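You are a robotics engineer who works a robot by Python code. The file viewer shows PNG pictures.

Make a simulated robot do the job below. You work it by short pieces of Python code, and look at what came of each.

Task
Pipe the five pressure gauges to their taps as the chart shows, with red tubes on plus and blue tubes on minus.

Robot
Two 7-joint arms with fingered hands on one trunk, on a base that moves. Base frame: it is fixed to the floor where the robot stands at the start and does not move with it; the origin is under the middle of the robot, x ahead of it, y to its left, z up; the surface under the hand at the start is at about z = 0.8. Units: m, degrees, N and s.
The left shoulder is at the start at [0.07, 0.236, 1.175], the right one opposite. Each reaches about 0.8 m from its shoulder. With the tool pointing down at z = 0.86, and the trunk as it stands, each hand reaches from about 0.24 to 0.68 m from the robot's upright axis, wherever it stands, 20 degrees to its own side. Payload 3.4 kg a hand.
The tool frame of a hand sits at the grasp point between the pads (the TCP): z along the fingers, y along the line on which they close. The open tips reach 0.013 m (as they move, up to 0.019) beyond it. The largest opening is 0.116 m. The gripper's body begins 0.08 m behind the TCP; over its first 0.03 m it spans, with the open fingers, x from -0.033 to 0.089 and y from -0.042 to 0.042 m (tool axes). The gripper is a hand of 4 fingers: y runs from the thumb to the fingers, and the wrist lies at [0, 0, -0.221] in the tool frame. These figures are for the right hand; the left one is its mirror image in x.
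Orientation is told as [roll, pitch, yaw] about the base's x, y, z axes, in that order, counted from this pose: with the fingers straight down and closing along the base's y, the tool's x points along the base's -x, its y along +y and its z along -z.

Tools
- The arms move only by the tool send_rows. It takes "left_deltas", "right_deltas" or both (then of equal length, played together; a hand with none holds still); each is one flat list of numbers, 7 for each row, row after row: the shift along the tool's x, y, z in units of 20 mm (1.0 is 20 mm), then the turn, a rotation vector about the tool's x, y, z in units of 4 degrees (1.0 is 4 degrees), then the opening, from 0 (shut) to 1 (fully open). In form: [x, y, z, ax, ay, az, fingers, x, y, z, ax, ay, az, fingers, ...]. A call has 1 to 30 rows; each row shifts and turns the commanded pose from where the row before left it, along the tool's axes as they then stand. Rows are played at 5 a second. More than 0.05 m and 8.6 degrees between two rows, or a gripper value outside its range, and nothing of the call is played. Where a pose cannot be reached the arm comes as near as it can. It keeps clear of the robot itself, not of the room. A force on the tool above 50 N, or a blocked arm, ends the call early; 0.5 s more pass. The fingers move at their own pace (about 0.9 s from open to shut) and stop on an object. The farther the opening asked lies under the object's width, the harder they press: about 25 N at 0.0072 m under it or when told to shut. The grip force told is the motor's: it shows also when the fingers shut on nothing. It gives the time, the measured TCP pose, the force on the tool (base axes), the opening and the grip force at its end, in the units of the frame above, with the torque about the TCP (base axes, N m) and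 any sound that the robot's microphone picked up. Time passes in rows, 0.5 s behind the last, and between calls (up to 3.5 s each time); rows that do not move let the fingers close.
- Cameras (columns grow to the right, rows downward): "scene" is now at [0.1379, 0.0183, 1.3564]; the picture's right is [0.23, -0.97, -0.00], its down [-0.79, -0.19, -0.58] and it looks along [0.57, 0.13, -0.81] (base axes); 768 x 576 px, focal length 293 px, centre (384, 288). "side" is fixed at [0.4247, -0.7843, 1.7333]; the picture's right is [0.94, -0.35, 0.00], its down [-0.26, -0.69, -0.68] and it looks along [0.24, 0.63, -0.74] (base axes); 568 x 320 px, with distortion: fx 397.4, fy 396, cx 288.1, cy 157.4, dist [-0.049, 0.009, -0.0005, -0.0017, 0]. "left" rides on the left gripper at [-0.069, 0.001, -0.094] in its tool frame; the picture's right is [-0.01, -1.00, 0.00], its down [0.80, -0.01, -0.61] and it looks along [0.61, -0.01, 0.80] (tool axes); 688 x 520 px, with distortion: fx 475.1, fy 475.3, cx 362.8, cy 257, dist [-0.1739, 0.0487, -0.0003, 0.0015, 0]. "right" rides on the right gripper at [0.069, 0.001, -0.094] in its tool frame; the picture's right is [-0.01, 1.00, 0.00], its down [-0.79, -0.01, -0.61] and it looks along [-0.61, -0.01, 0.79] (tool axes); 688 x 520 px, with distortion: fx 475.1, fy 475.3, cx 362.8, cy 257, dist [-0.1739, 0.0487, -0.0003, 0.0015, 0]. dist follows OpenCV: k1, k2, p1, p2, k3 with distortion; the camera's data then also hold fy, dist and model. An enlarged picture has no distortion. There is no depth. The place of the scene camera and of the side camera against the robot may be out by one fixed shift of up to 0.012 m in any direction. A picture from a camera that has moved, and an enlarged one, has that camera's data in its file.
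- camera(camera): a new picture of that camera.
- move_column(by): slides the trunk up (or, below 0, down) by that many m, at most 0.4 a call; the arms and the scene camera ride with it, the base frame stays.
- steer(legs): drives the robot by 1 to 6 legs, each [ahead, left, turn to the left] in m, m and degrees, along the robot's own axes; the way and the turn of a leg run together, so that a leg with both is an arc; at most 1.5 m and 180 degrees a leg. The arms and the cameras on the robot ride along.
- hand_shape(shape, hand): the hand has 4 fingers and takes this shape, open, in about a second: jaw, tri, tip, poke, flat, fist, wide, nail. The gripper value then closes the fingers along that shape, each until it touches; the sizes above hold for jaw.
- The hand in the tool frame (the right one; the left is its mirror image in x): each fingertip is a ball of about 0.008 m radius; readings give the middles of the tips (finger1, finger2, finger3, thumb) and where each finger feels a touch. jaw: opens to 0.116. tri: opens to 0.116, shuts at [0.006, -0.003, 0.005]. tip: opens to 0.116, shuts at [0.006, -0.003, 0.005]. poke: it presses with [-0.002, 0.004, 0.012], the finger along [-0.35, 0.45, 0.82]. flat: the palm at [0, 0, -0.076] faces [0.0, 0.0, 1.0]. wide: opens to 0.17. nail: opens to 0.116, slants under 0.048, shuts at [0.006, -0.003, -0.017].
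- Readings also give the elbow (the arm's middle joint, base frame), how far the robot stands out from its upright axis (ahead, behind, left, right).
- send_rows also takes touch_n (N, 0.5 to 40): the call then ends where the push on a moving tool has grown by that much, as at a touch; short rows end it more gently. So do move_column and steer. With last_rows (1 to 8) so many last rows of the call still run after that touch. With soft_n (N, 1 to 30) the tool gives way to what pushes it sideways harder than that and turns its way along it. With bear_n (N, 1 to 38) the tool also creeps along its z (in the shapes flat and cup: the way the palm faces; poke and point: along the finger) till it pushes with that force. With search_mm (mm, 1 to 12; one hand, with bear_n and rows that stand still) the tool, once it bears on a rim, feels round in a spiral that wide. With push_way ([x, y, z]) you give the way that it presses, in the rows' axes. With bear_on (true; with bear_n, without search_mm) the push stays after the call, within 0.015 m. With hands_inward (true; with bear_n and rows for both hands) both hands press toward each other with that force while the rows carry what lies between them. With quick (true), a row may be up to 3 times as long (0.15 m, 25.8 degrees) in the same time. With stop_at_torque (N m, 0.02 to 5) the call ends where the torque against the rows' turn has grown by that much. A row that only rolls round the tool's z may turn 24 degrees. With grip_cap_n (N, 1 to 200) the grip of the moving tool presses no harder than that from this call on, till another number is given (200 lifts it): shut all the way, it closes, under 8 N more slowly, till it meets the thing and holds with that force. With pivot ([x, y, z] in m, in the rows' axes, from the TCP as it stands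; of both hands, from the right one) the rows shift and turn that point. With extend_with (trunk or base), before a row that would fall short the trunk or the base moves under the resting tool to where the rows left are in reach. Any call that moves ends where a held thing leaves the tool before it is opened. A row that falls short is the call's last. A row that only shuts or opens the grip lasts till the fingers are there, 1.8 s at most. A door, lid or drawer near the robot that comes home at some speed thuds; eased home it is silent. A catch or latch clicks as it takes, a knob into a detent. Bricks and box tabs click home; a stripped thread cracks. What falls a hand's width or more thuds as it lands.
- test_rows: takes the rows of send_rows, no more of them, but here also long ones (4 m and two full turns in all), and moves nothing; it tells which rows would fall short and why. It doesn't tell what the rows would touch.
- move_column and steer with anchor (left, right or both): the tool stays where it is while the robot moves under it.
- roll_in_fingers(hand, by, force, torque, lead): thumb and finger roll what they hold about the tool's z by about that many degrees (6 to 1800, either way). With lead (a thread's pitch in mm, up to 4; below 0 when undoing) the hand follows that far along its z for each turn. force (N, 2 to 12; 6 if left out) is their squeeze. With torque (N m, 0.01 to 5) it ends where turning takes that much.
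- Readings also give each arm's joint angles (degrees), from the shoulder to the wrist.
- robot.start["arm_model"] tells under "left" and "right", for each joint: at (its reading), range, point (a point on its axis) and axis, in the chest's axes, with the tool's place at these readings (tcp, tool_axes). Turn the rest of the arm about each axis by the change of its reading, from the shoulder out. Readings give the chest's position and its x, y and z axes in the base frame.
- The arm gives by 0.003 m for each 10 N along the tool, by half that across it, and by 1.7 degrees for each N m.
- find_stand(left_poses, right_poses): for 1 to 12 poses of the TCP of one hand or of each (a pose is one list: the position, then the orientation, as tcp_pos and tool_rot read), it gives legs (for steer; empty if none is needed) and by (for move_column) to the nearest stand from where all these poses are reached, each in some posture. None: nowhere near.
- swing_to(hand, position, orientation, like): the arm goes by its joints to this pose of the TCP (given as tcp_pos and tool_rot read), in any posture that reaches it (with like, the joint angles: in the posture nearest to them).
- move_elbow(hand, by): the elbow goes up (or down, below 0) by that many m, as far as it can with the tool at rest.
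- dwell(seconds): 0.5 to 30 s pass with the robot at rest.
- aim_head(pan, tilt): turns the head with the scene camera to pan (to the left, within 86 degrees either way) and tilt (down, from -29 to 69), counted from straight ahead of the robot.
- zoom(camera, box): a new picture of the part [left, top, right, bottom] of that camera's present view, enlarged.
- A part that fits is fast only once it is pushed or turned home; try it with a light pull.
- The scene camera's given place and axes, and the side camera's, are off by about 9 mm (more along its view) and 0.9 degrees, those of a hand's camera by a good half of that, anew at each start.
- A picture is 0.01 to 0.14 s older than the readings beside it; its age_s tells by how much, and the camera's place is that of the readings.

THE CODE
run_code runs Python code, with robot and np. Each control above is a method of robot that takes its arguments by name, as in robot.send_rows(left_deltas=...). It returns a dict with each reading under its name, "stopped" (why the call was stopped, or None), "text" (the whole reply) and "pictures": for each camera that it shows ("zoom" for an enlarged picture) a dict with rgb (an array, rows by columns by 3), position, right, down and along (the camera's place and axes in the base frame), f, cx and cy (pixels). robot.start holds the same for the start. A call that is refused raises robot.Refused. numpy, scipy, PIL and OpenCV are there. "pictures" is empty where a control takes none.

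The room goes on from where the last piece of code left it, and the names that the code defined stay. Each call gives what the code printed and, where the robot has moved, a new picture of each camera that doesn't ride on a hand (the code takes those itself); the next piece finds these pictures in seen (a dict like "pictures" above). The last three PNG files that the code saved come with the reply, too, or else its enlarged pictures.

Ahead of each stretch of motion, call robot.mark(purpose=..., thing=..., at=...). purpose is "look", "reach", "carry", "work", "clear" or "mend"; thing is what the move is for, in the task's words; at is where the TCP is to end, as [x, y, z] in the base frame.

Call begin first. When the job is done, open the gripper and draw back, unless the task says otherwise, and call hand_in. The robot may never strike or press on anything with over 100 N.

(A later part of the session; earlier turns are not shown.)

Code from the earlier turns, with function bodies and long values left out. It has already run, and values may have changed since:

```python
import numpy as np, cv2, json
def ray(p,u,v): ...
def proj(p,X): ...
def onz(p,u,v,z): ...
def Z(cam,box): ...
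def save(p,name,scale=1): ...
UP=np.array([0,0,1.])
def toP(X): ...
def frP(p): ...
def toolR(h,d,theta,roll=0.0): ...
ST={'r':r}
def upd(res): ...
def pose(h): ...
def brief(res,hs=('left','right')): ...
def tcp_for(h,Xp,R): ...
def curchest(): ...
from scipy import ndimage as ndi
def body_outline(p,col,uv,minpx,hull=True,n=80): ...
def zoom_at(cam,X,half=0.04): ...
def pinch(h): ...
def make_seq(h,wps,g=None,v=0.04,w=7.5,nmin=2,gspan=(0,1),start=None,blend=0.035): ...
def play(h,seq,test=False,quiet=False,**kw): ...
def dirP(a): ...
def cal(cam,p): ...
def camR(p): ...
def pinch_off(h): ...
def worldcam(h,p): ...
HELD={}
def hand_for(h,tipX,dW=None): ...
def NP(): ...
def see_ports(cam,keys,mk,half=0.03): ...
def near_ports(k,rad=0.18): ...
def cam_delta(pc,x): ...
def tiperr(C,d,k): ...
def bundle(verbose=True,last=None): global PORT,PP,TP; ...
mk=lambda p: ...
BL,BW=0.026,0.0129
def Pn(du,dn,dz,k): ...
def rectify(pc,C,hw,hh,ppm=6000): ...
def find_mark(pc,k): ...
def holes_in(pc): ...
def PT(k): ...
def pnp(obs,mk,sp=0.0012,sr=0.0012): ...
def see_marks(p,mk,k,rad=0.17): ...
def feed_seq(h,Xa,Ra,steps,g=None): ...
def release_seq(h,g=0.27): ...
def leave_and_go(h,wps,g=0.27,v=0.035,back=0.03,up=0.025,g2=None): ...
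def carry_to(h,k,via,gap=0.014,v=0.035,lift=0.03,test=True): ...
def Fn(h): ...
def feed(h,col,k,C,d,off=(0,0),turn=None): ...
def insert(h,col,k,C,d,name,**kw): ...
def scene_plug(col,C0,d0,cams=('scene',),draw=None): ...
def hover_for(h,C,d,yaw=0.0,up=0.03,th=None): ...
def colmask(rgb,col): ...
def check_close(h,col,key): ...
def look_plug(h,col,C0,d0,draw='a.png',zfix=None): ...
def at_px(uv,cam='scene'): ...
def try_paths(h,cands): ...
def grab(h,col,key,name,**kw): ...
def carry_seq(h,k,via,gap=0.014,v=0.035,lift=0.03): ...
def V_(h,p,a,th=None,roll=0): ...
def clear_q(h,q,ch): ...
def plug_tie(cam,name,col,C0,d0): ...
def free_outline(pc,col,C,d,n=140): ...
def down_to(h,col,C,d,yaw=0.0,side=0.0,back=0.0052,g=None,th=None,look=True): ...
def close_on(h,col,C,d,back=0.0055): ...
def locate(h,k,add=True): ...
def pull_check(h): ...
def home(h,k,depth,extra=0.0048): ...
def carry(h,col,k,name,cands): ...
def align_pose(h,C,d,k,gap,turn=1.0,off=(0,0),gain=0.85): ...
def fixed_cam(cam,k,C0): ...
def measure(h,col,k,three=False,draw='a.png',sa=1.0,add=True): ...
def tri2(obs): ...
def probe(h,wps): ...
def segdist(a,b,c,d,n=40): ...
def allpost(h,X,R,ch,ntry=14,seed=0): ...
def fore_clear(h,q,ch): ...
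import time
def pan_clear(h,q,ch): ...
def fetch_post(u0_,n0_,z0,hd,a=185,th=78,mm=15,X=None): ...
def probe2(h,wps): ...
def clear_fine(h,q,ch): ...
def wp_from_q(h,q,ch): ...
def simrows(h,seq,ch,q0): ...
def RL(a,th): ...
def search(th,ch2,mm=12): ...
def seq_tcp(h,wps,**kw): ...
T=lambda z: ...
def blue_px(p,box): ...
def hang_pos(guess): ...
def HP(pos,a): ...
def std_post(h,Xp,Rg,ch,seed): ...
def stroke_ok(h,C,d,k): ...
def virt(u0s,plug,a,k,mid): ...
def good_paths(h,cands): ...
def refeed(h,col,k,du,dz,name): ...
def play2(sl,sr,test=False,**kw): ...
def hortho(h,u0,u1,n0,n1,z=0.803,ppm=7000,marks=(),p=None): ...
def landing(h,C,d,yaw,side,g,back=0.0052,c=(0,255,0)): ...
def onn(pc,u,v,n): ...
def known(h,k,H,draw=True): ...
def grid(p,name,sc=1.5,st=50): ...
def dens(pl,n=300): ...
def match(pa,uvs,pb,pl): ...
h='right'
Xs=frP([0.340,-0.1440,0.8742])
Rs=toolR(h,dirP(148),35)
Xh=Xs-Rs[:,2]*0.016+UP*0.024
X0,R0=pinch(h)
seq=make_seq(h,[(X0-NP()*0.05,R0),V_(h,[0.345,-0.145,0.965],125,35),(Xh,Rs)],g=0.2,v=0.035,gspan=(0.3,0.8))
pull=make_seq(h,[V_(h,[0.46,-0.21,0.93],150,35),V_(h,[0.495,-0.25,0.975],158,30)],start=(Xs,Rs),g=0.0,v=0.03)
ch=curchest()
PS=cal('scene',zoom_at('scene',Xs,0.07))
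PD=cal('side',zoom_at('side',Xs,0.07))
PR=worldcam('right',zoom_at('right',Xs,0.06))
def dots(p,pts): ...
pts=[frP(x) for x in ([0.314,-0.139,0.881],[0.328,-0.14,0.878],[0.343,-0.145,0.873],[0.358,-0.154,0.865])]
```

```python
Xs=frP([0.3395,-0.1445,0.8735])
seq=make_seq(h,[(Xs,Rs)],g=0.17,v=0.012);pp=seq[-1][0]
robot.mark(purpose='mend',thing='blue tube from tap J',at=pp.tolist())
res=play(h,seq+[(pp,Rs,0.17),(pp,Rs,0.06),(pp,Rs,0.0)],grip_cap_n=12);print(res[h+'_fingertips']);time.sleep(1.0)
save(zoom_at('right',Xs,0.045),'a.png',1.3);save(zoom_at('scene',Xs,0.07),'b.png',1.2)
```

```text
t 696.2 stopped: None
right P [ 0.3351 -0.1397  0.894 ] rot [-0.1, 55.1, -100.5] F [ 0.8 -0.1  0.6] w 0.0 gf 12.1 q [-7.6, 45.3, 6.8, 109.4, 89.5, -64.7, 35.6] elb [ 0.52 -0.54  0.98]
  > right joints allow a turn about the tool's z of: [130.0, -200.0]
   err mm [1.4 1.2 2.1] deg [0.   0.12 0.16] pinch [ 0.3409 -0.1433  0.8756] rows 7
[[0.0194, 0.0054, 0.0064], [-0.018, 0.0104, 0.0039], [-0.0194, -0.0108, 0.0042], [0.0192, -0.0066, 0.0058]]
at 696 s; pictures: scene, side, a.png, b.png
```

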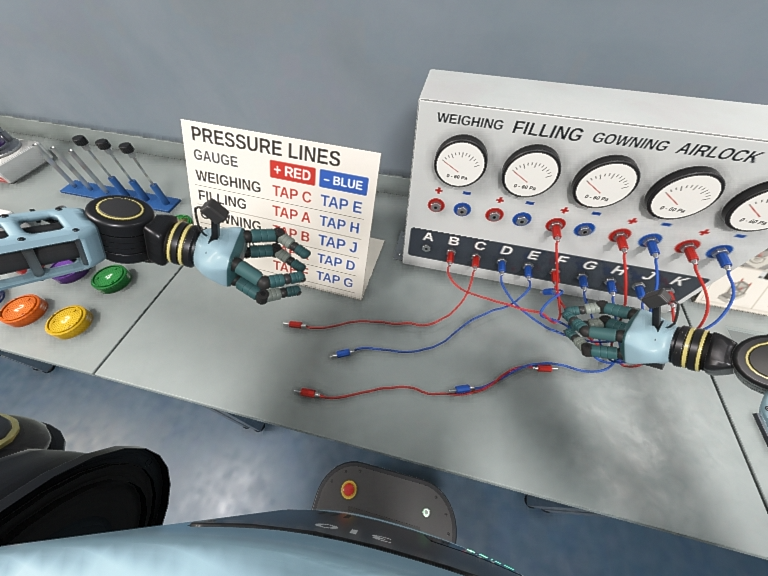

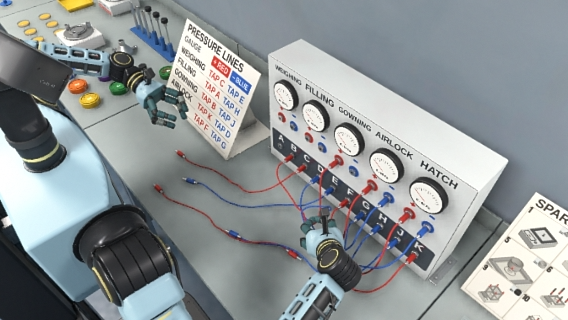

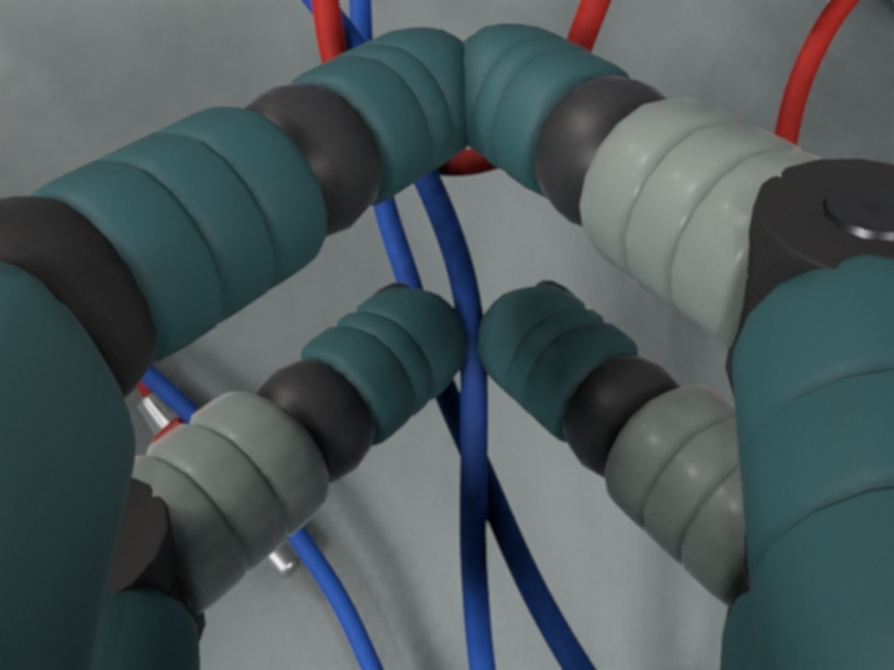

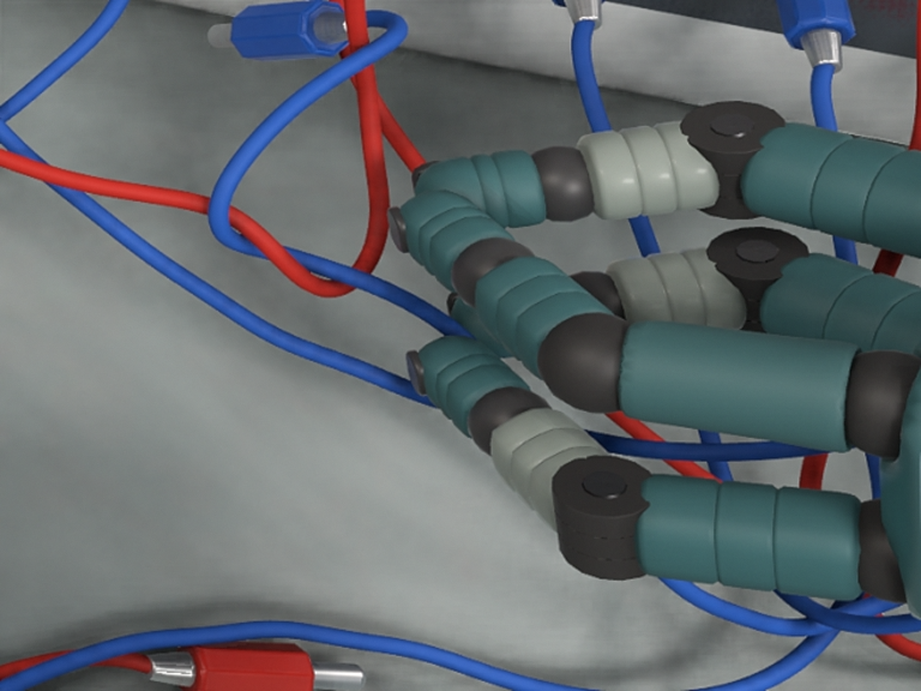

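```python
seq=make_seq(h,[V_(h,[0.40,-0.176,0.895],150,35),V_(h,[0.465,-0.218,0.94],153,33)],g=0.0,v=0.02)
robot.mark(purpose='mend',thing='blue tube from tap J, out of the red loop',at=seq[-1][0].tolist())
res=play(h,seq,touch_n=4);print(res[h+'_fingertips']);time.sleep(1.0)
save(robot.camera(camera='right')['pictures']['right'],'a.png',1.4);save(zoom_at('scene',frP([0.36,-0.15,0.88]),0.14),'b.png',1.5);save(zoom_at('side',frP([0.36,-0.15,0.88]),0.14),'c.png',1.8)
```

```text
t 699.4 stopped: stopped in row 4 (right hand): the force on the tool changed by as much as was asked; the commanded pose now lies on the row's line, as far along as the tool got
right P [ 0.3746 -0.1645  0.907 ] rot [-0.3, 55.2, -99.8] F [-1.8  1.  -1.3] w 0.0 gf 12.5 q [-15.1, 47.6, 17.2, 109.8, 96.7, -69.1, 30.5] elb [ 0.53 -0.56  1.  ]
  > right joints allow a turn about the tool's z of: [160.0, -200.0]
  > stopped in row 4 (right hand): the force on the tool changed by as much as was asked; the commanded pose now lies on the row's line, as far along as the tool got
   err mm [-84.9  50.7 -51.7] deg [-1.02 -1.49 -3.98] pinch [ 0.3803 -0.168   0.8885] rows 9
[[0.0185, 0.0051, 0.006], [-0.0193, 0.0072, 0.0039], [-0.0185, -0.0088, 0.0039], [0.0194, -0.0052, 0.0052]]
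at 699 s; pictures: scene, side, a.png, b.png, c.png
```

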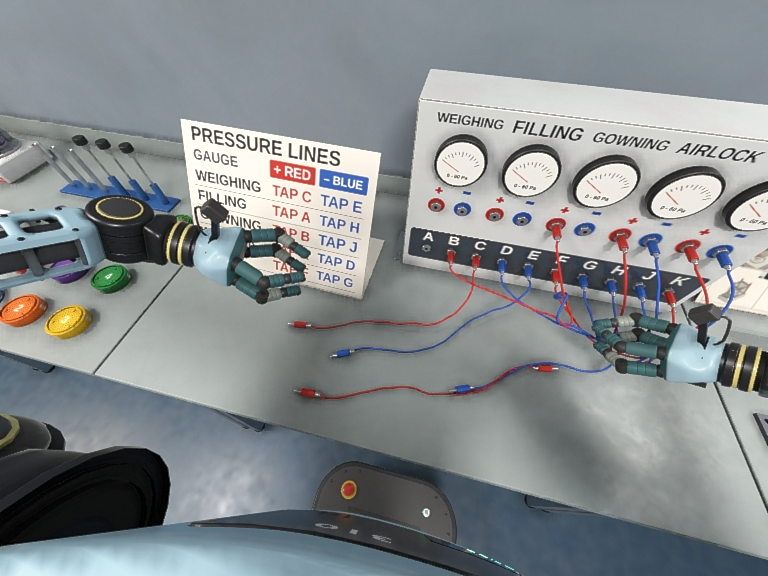

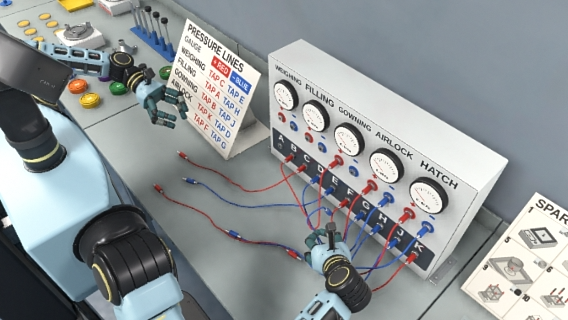

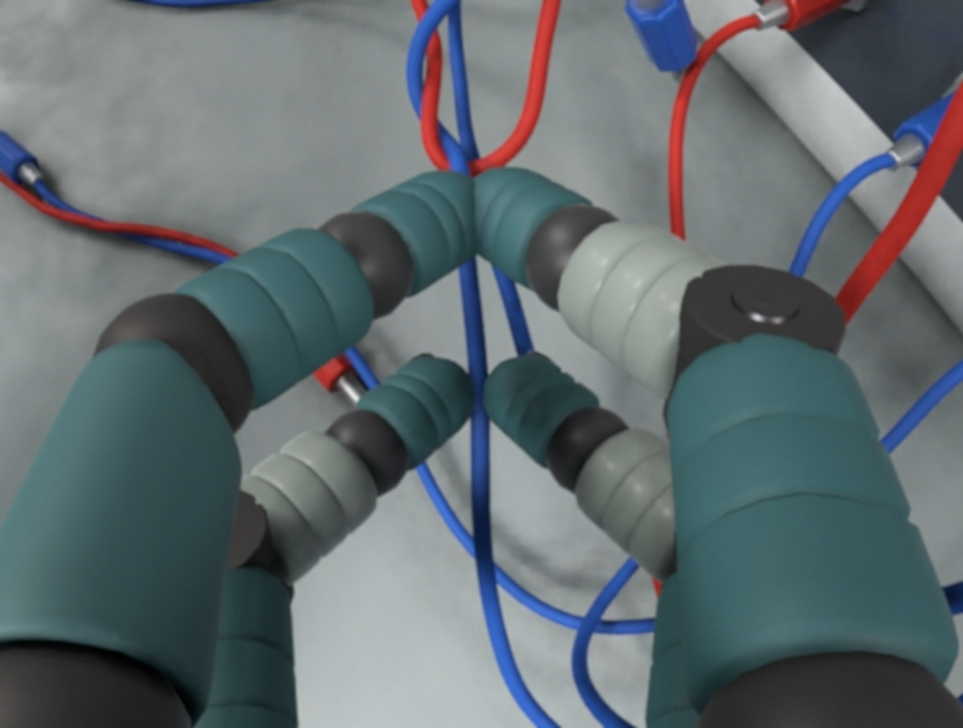

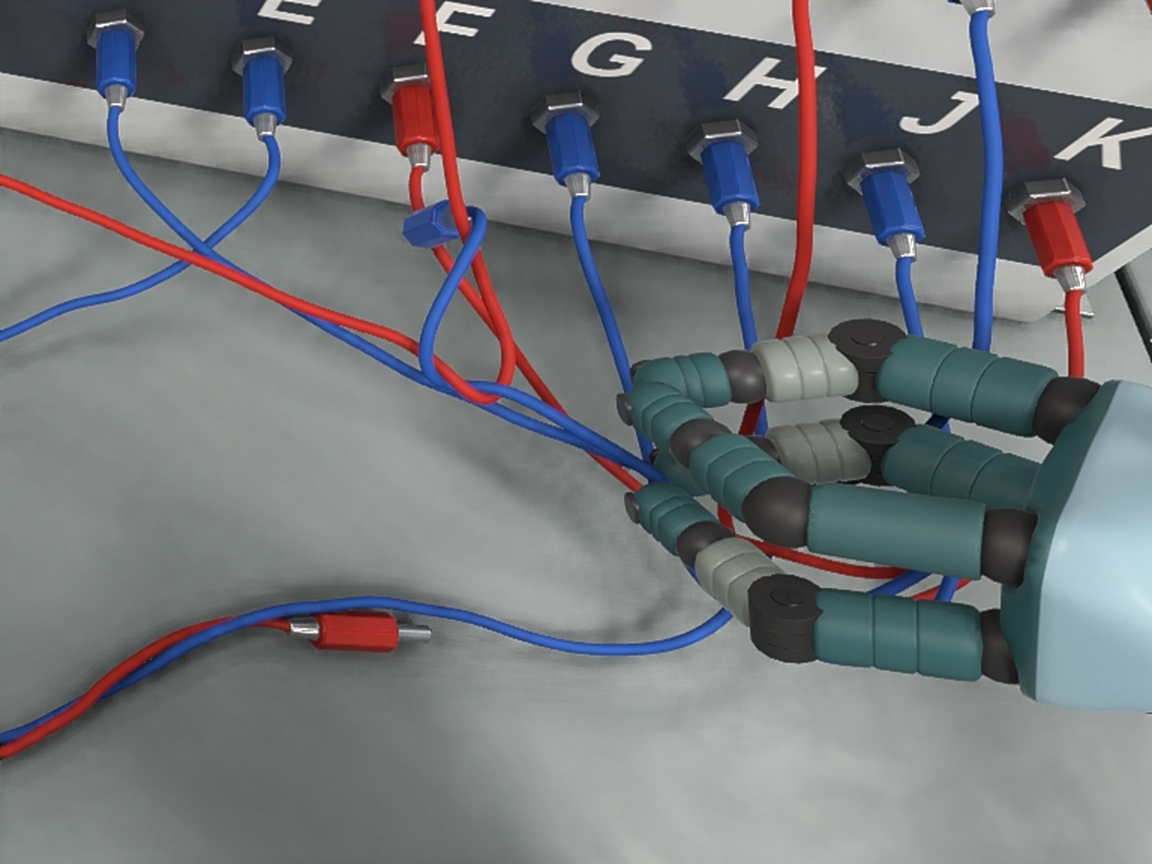

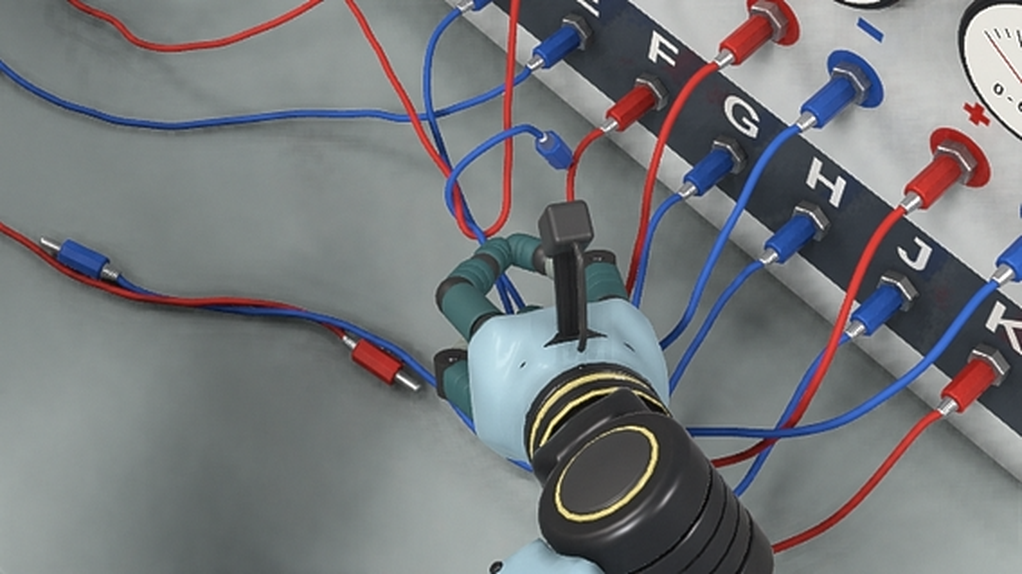

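```python
res=upd(robot.dwell(seconds=1.0));brief(res,(h,));print(res['text'][:1500])
X,R=pinch(h)
PR=worldcam('right',zoom_at('right',X,0.03));PS=cal('scene',zoom_at('scene',frP([0.35,-0.14,0.88]),0.06));PD=cal('side',zoom_at('side',frP([0.33,-0.12,0.88]),0.06))
grid(PR,'a.png',1.4);grid(PS,'b.png',1.4);grid(PD,'c.png',1.8)
```

```text
t 700.5 stopped: None
right P [ 0.3746 -0.1644  0.9071] rot [-0.3, 55.2, -99.7] F [-1.2  0.6 -0.4] w 0.0 gf 11.6 q [-15.1, 47.6, 17.2, 109.8, 96.7, -69.1, 30.5] elb [ 0.53 -0.56  1.  ]
time_s: 700.5
left_tcp_pos: [0.4191, 0.1052, 0.9975]
left_tool_rot: [-1.2, -67.7, -53.3]
left_contact_force: [-0.3, -0.1, 0.5]
left_mean force: [0.0, -0.15, 0.08]
left_wrist_torque: [-0.02, 0.0, 0.01]
left_grip_width: 0.0286
left_finger_force: 0.1
left_shape: jaw
left_fingertips: [[-0.0194, 0.0233, 0.0049], [0.0186, 0.0228, 0.0057], [0.0196, -0.0235, 0.0047], [-0.0187, -0.023, 0.0048]]
left_joint angles: [36.3, 98.7, -58.0, 120.0, 164.6, -48.0, -9.7]
left_elbow: [0.0166, 0.2551, 1.1976]
right_tcp_pos: [0.6646, -0.3485, 0.9071]
right_tool_rot: [-0.3, 55.2, -99.7]
right_contact_force: [0.1, 1.3, -0.4]
right_mean force: [0.26, 1.48, 0.22]
right_wrist_torque: [0.04, 0.0, 0.01]
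right_grip_width: 0.0
right_finger_force: 11.6
right_shape: jaw
right_fingertips: [[0.0185, 0.0051, 0.006], [-0.0193, 0.0072, 0.0039], [-0.0185, -0.0088, 0.0039], [0.0194, -0.0052, 0.0052]]
right_joint angles: [-15.1, 47.6, 17.2, 109.8, 96.7, -69.1, 30.5]
right_elbow: [0.352, -0.6388, 0.9972]
trunk travel left (down, up): [-0.681, 0.259]
robot x, y, heading: [0.1437, -0.2457, 21.7]
stands out: [0.483, 0.263, 0.574, 0.518]
chest position: [0.1421, -0.2451, 1.1745]
chest axes: [[0.9282, 0.3721, -0.0015], [-0.3721, 0.9282, -0.0004], [0.0013, 0.0009, 1.0]]
head pan, tilt: [13.2, 54.4]
at 700 s; pictures: scene, side, a.png, b.png, c.png
```

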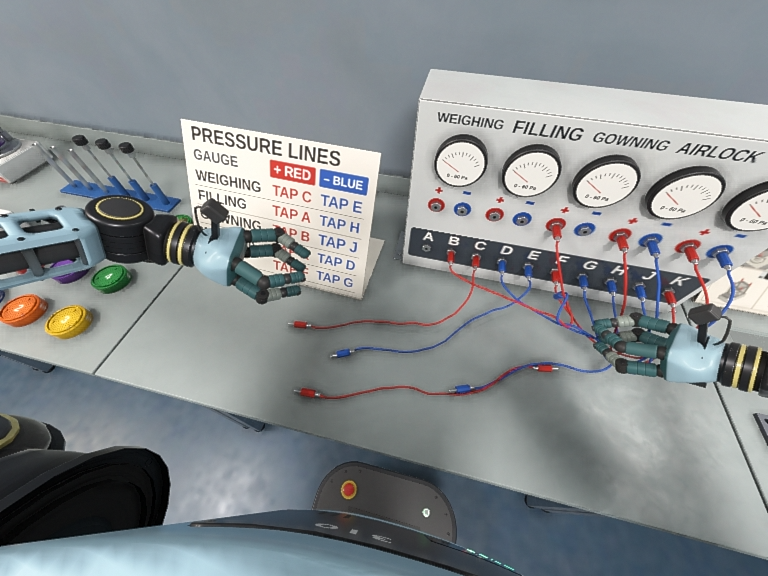

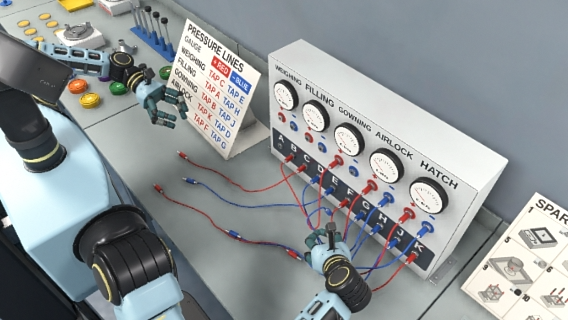

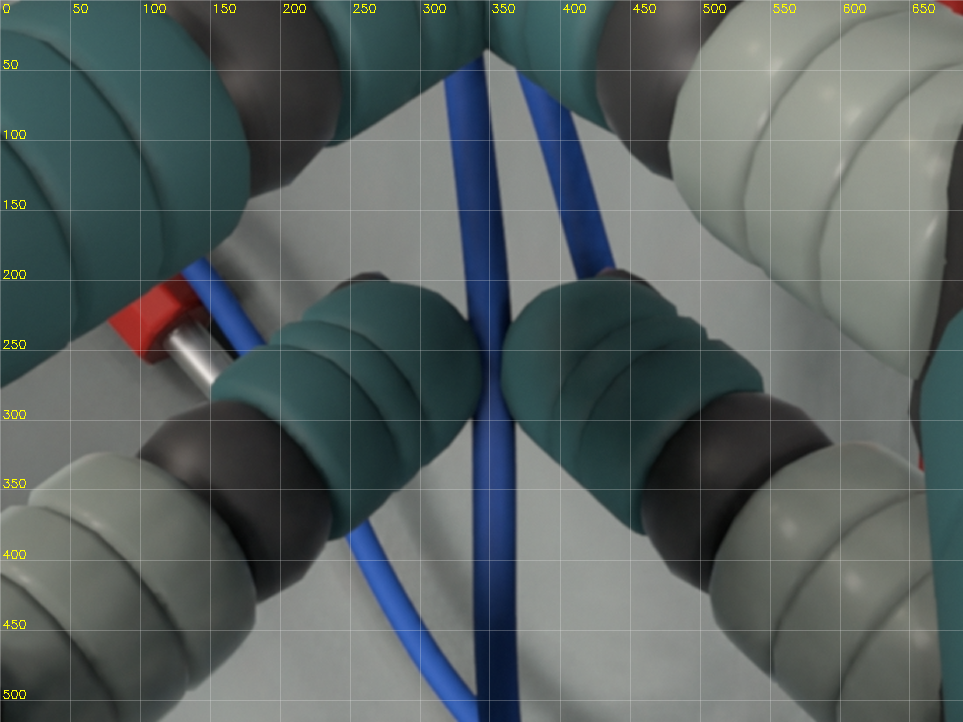

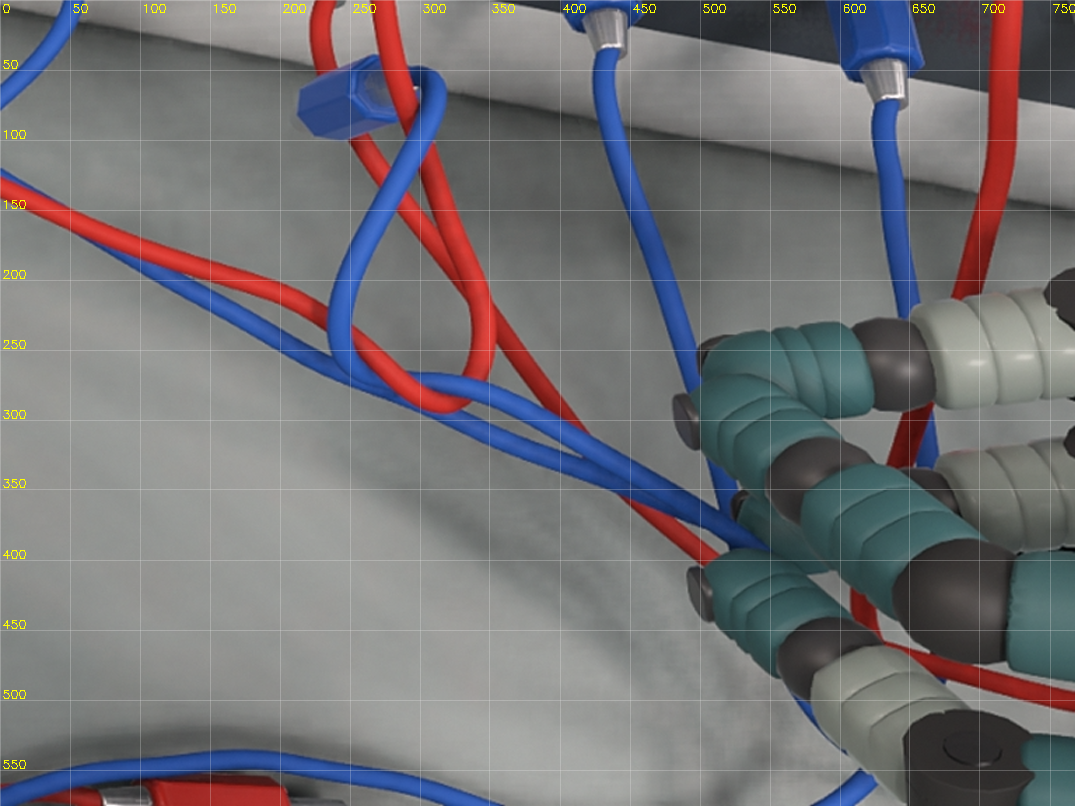

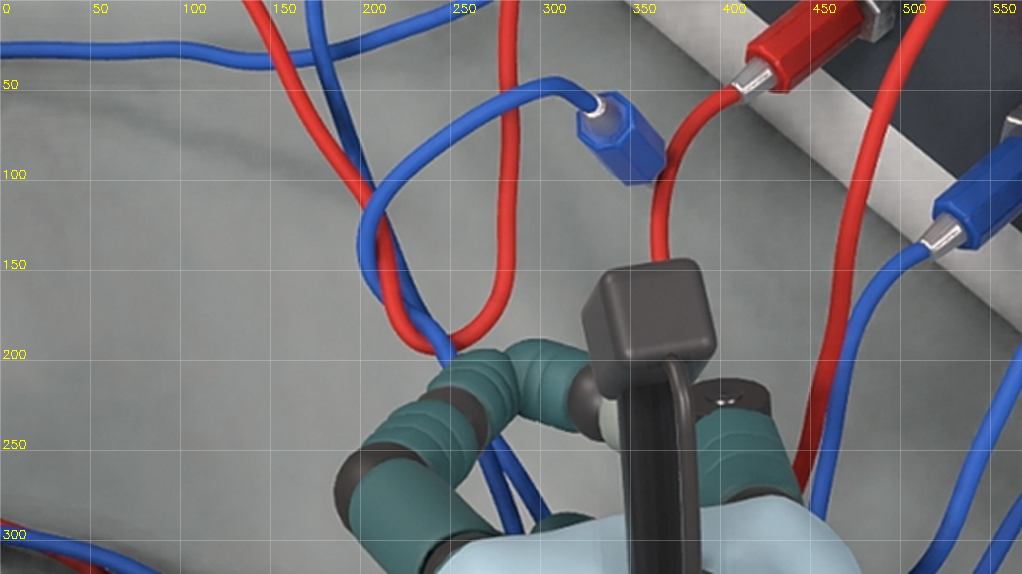

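```python
def match2(pa,pla,pb,plb,n=14,z0=0.84,z1=0.96):
    """monotone matching of two polylines by dynamic programming"""
    A=dens(pla,60);Bq=dens(plb,120);rr=lambda p,uv:(lambda r:r/np.linalg.norm(r))((lambda r:r[1] if isinstance(r,tuple) else r)(ray(p,*uv)))
    ra=np.array([rr(pa,u) for u in A]);rb=np.array([rr(pb,u) for u in Bq]);w=pb['position']-pa['position']
    cr=np.cross(ra[:,None],rb[None]);cost=np.abs(cr@w)/np.linalg.norm(cr,axis=2)
    Dp=cost.copy();bk=np.zeros(cost.shape,int)
    for i in range(1,len(A)):
        for j in range(len(Bq)):
            lo=max(0,j-7);c=Dp[i-1,lo:j+1]+2e-5*(np.arange(lo,j+1)-j+2)**2;k=c.argmin();Dp[i,j]+=c[k];bk[i,j]=lo+k
    j=Dp[-1].argmin();out=[]
    for i in range(len(A)-1,-1,-1): out.append(tri2([(pa,A[i]),(pb,Bq[j])])[0]);j=bk[i,j]
    P_=ndi.gaussian_filter1d(np.array(out[::-1]),1.0,axis=0,mode='nearest');L=np.r_[0,np.cumsum(np.linalg.norm(np.diff(P_,axis=0),axis=1))]
    for i in np.linspace(0,len(A)-1,n).astype(int): print(A[i].round(0),toP(P_[i]).round(3),round(L[i],3))
    return P_
print('b3');b3=match2(PS,[(288,60),(302,54),(311,66),(300,100),(272,150),(250,195),(242,235),(250,262),(275,275),(320,274),(360,287),(420,322),(480,357),(545,392)],PD,[(331,58),(318,49),(303,48),(280,54),(250,72),(222,97),(207,120),(204,140),(212,162),(232,180),(250,200),(270,245),(285,290),(290,315)])
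X1,e=tri2([(PS,np.array((270,66.))),(PD,np.array((337,65.)))]);X2,e2=tri2([(PS,np.array((232,80.))),(PD,np.array((355,88.)))]);print('plug rear/front',toP(X1).round(3),toP(X2).round(3),e,e2)
print('r5');r5=match2(PS,[(0,135),(100,175),(200,207),(240,235),(280,272),(315,288),(338,270),(345,235),(330,180),(300,100),(278,30)],PD,[(130,-20),(142,0),(170,60),(205,108),(215,150),(222,180),(245,192),(272,178),(282,140),(282,60),(282,0),(282,-30)],n=12)
```

```text
b3
[288.  60.] [ 0.314 -0.099  0.915] 0.0
[308.  74.] [ 0.314 -0.107  0.92 ] 0.011
[290. 118.] [ 0.31  -0.12   0.917] 0.025
[271. 152.] [ 0.308 -0.127  0.911] 0.035
[250. 196.] [ 0.307 -0.135  0.902] 0.047
[242. 234.] [ 0.309 -0.141  0.893] 0.058
[267. 271.] [ 0.322 -0.14   0.877] 0.08
[304. 274.] [ 0.329 -0.142  0.882] 0.091
[351. 284.] [ 0.337 -0.146  0.887] 0.103
[385. 302.] [ 0.346 -0.149  0.887] 0.112
[427. 326.] [ 0.356 -0.153  0.886] 0.122
[460. 345.] [ 0.363 -0.157  0.886] 0.131
[502. 369.] [ 0.372 -0.162  0.887] 0.141
[545. 392.] [ 0.379 -0.167  0.889] 0.15
plug rear/front [ 0.32  -0.083  0.894] [ 0.322 -0.072  0.871] [array([-0.2, -5.2]), array([-1.7,  3.3])] [array([-0.1, -3.3]), array([-1.1,  2.2])]
r5
[  0. 135.] [ 0.254 -0.115  0.879] 0.0
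[ 50. 155.] [ 0.265 -0.12   0.882] 0.013
[100. 175.] [ 0.278 -0.124  0.882] 0.026
[161. 195.] [ 0.293 -0.128  0.884] 0.041
[211. 215.] [ 0.303 -0.134  0.888] 0.054
[254. 247.] [ 0.314 -0.141  0.887] 0.067
[306. 284.] [ 0.326 -0.148  0.887] 0.082
[341. 256.] [ 0.336 -0.138  0.888] 0.097
[336. 203.] [ 0.333 -0.126  0.894] 0.111
[316. 142.] [ 0.323 -0.116  0.905] 0.129
[297.  92.] [ 0.315 -0.109  0.914] 0.144
[278.  30.] [ 0.306 -0.1    0.926] 0.161
at 700 s; pictures: none, as the robot has not moved
```

```python
p,R=pose(h)
seq=make_seq(h,[V_(h,[0.44,-0.203,0.905],151,34)],g=0.0,v=0.012)
robot.mark(purpose='mend',thing='blue tube from tap J, out of the red loop',at=seq[-1][0].tolist())
res=play(h,[(p,R,0.0)]*2+seq,touch_n=5,grip_cap_n=200);print(res[h+'_fingertips']);time.sleep(1.0)
save(robot.camera(camera='right')['pictures']['right'],'a.png',1.4);save(zoom_at('scene',frP([0.36,-0.15,0.88]),0.12),'b.png',1.5);save(zoom_at('side',frP([0.36,-0.15,0.88]),0.12),'c.png',1.8)
```

```text
t 704.2 stopped: None
right P [ 0.4349 -0.1967  0.9247] rot [0.3, 55.8, -97.3] F [-0.   0.4  0.6] w 0.0 gf 24.7 q [-21.7, 47.5, 30.8, 105.8, 104.1, -79.3, 22.0] elb [ 0.54 -0.58  1.  ]
  > right joints allow a turn about the tool's z of: [160.0, -190.0]
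   err mm [0.6 3.2 1.2] deg [ 0.05 -0.26  0.03] pinch [ 0.4407 -0.1998  0.9062] rows 9
[[0.0185, 0.0051, 0.006], [-0.0193, 0.0072, 0.0039], [-0.0185, -0.0088, 0.0039], [0.0185, -0.0046, 0.0041]]
at 706 s; pictures: scene, side, a.png, b.png, c.png
```

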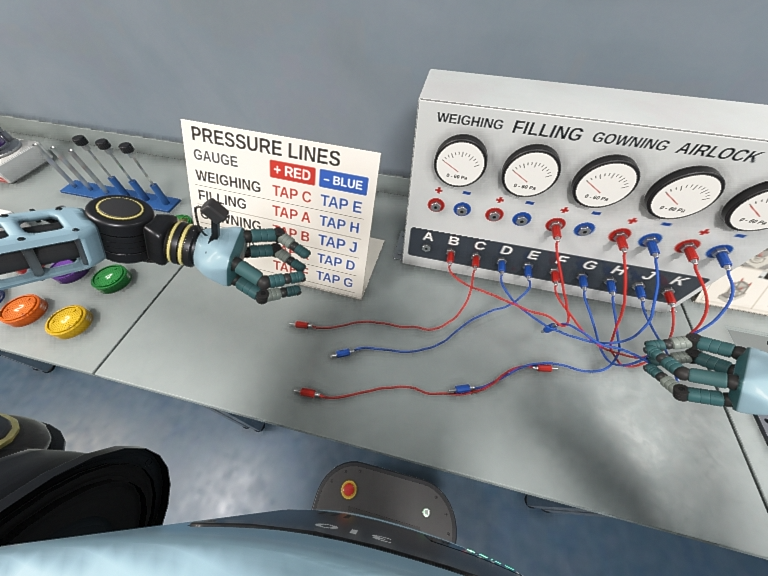

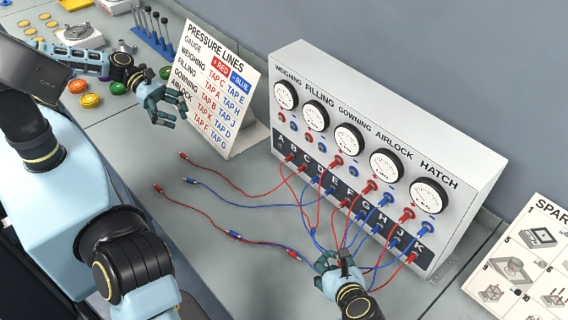

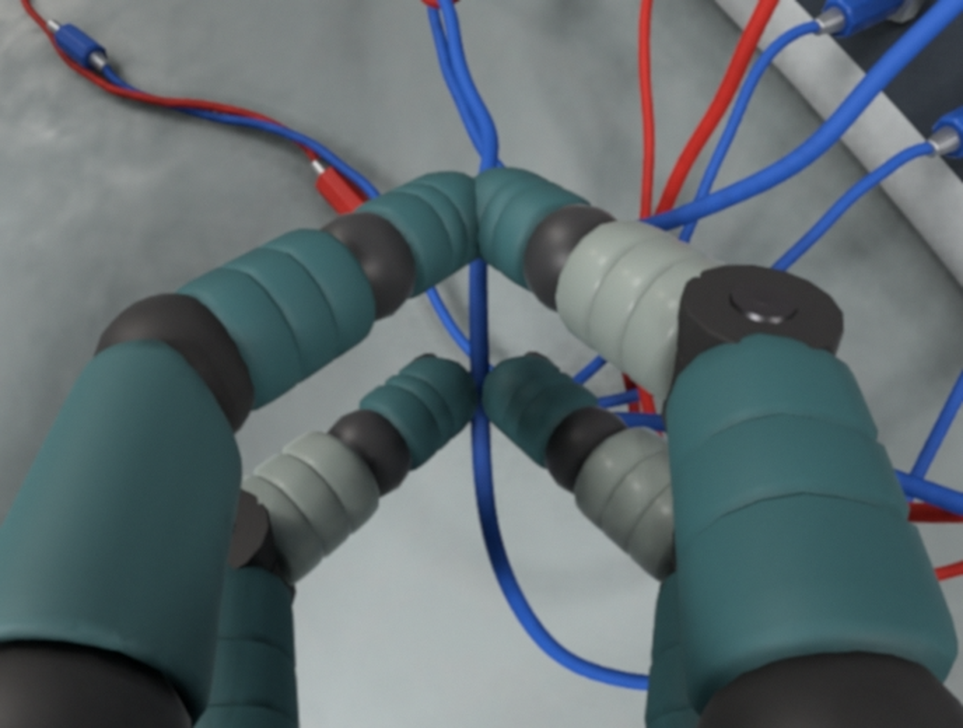

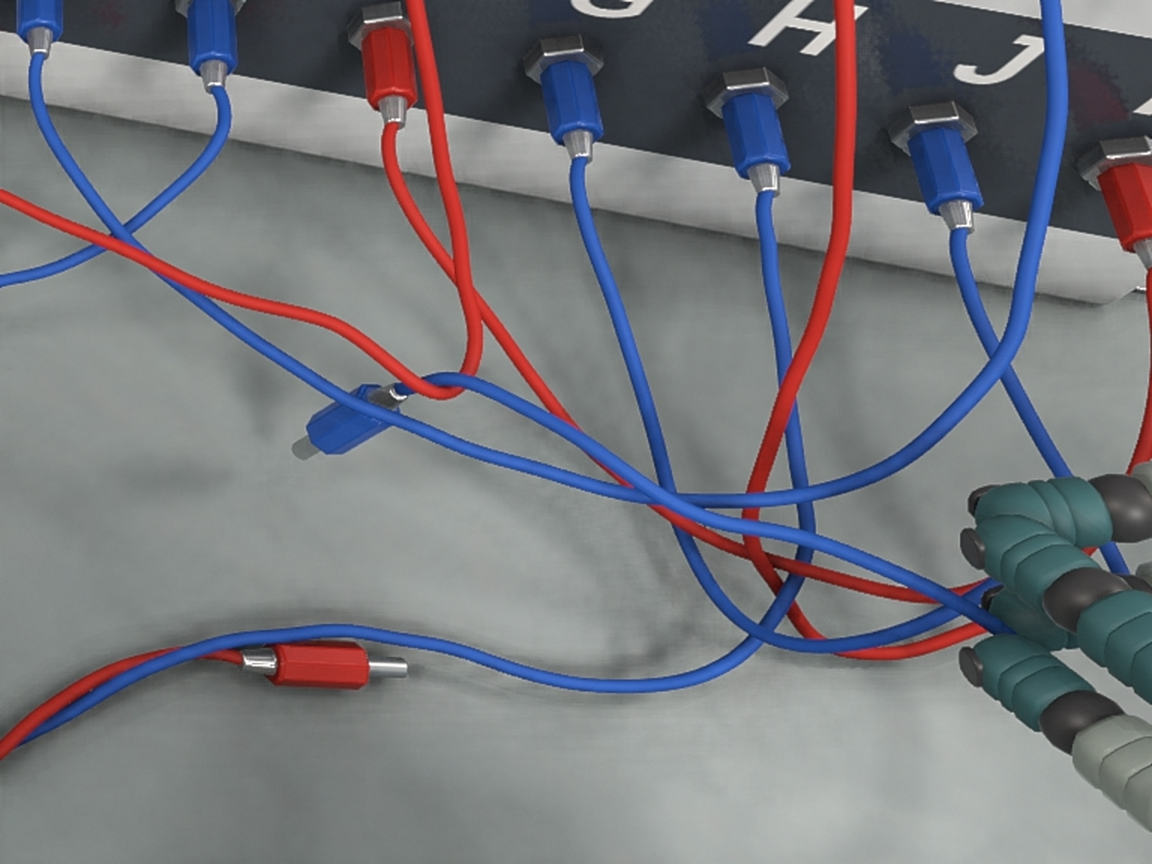

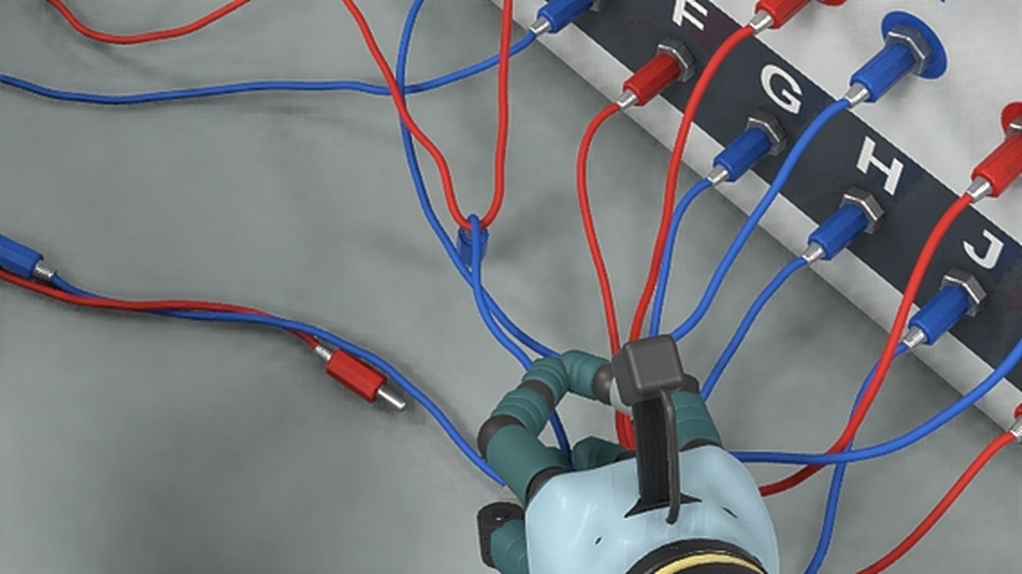

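```python
seq=make_seq(h,[V_(h,[0.452,-0.208,0.96],156,32),V_(h,[0.468,-0.226,1.012],174,28)],g=0.0,v=0.016)
t=play(h,seq,test=True).split('\n')[0];print(t)
if t.startswith('every'):
    robot.mark(purpose='mend',thing='blue tube from tap J, out of the red loop',at=seq[-1][0].tolist())
    res=play(h,seq,touch_n=5);print(res[h+'_fingertips']);time.sleep(1.0)
    save(robot.camera(camera='right')['pictures']['right'],'a.png',1.4);save(zoom_at('scene',frP([0.40,-0.17,0.9]),0.14),'b.png',1.5);save(zoom_at('side',frP([0.40,-0.17,0.9]),0.14),'c.png',1.8)
```

```text
every row is in reach
t 712.2 stopped: None
right P [ 0.4633 -0.2277  1.0293] rot [0.0, 62.0, -74.6] F [ 0.3  1.2 -0.5] w 0.0 gf 25.2 q [-7.8, 61.9, 28.1, 90.8, 125.5, -103.4, 12.7] elb [ 0.57 -0.53  1.06]
  > right joints allow a turn about the tool's z of: [170.0, -190.0]
   err mm [-0.3 -2.1 -1.8] deg [ 0.   -0.   -0.03] pinch [ 0.4677 -0.2281  1.0102] rows 9
[[0.0185, 0.0051, 0.006], [-0.0188, 0.006, 0.0039], [-0.0185, -0.0088, 0.0039], [0.0185, -0.0046, 0.0041]]
at 713 s; pictures: scene, side, a.png, b.png, c.png
```

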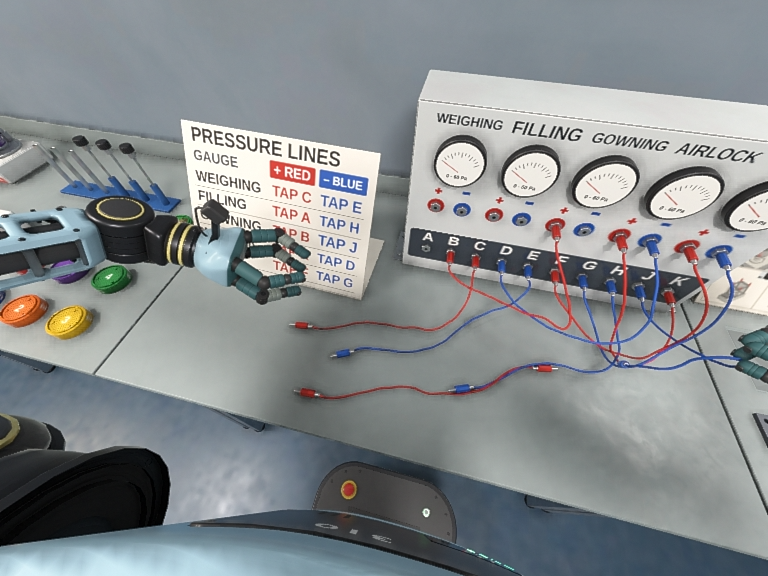

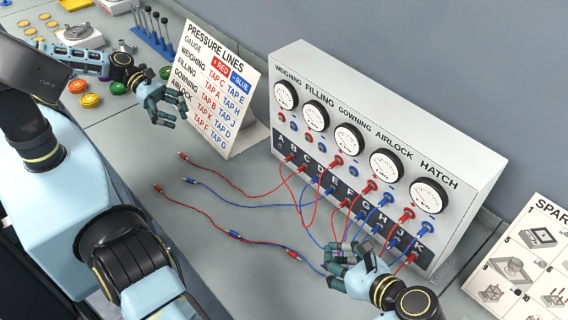

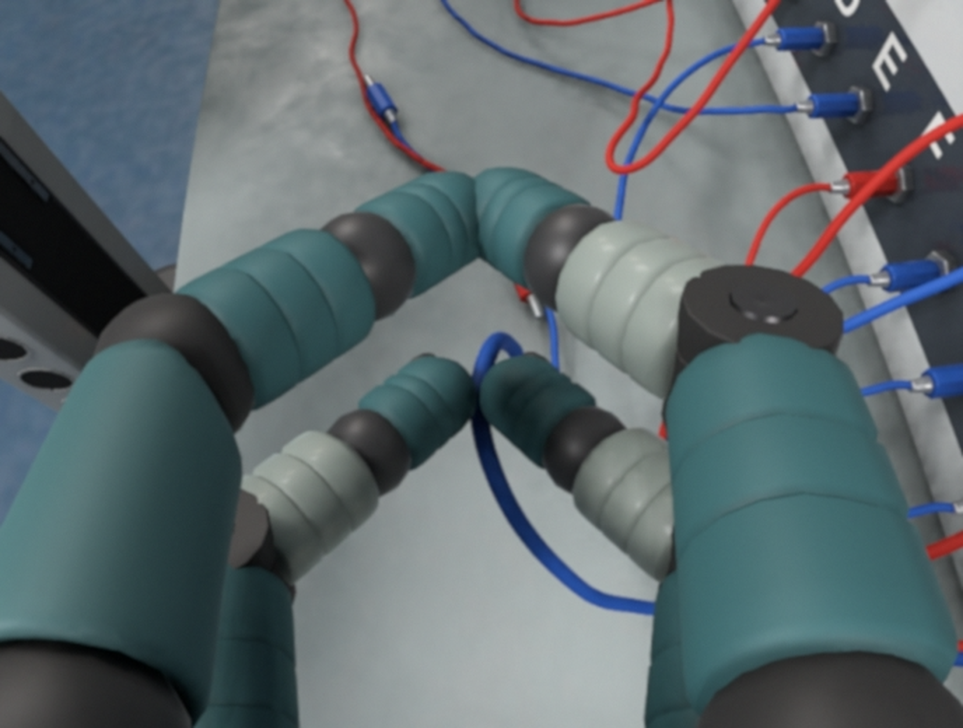

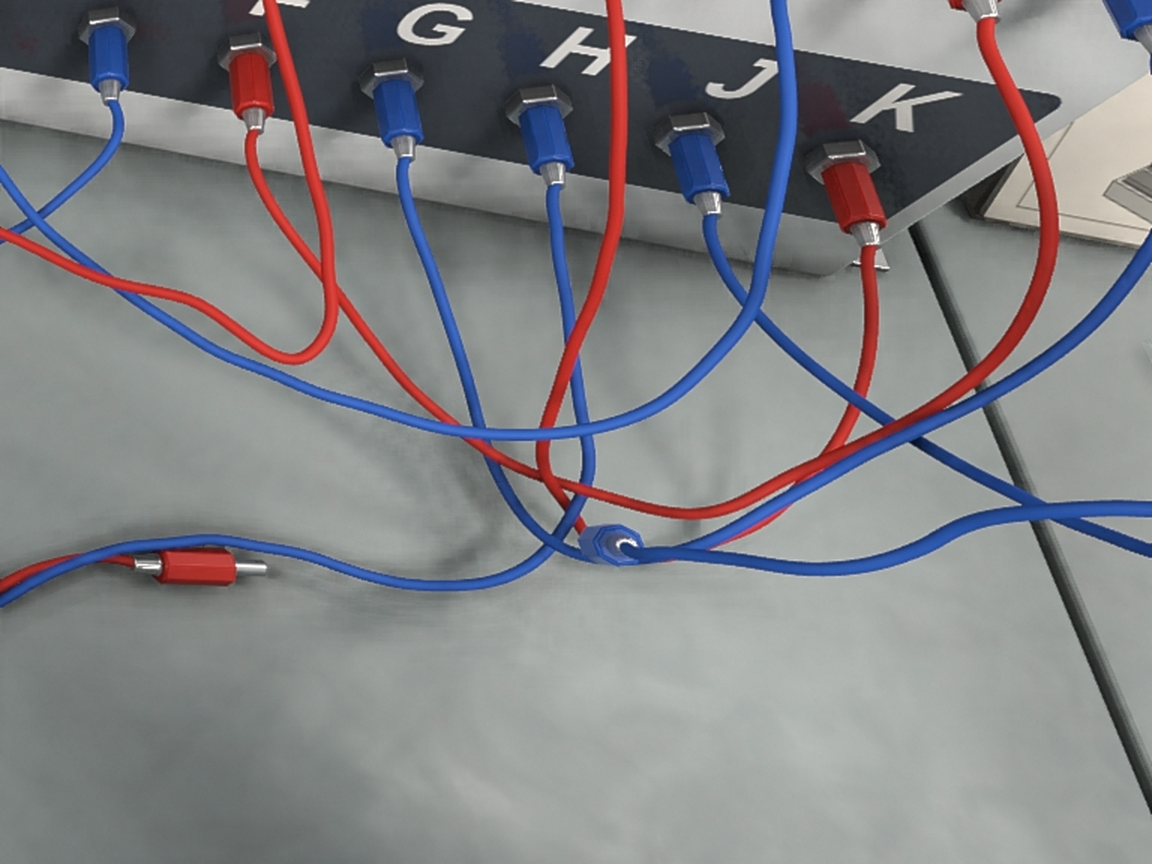

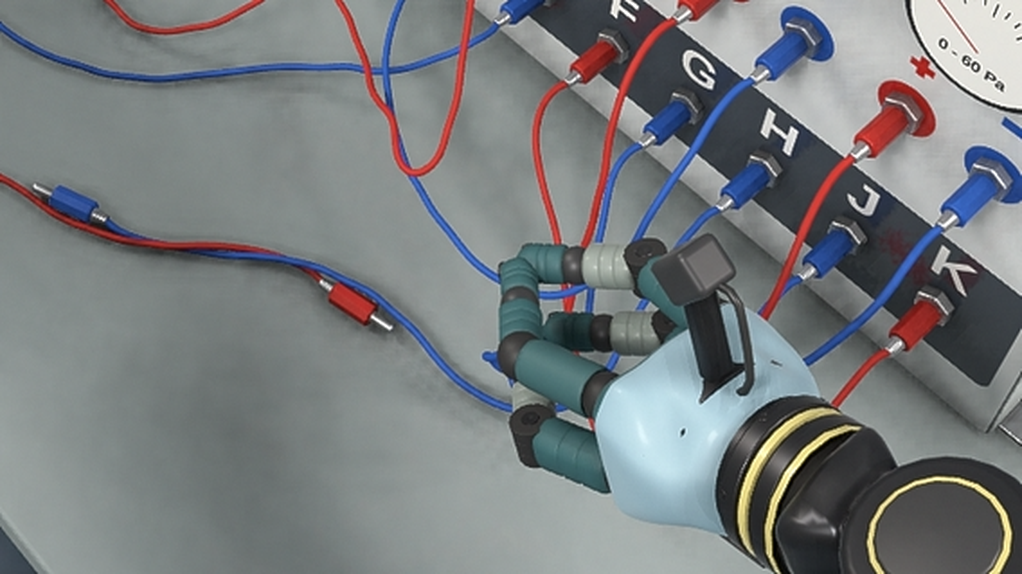

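```python
PS=cal('scene',zoom_at('scene',frP([0.40,-0.21,0.88]),0.05));PD=cal('side',zoom_at('side',frP([0.41,-0.21,0.9]),0.05));PR=worldcam('right',Z('right',[260,200,460,350]))
grid(PS,'a.png',1.3);grid(PD,'b.png',1.8);grid(PR,'c.png',1.3)
o=body_outline(PS,'b',proj(PS,frP([0.40,-0.21,0.88])),0.009*PS['f']/0.64);print(o.mean(0),np.ptp(o,axis=0),PS['f'])
for z in (0.82,0.85,0.88,0.91): X=onz(PS,*o.mean(0),z);print(z,toP(X).round(3),(BW*PS['f']/((X-PS['position'])@PS['along'])).round(1),proj(PD,X).round(0),proj(PR,X).round(0))
```

```text
[431.0505687 255.9528911] [56.99039963 53.83362671] 2051.2
0.82 [ 0.458 -0.164  0.82 ] 47.2 [456. 281.] [662. 552.]
0.85 [ 0.435 -0.181  0.85 ] 50.0 [384. 228.] [570. 405.]
0.88 [ 0.413 -0.199  0.88 ] 53.1 [309. 173.] [466. 238.]
0.91 [ 0.391 -0.216  0.91 ] 56.7 [232. 115.] [346.  46.]
at 713 s; pictures: a.png, b.png, c.png
```

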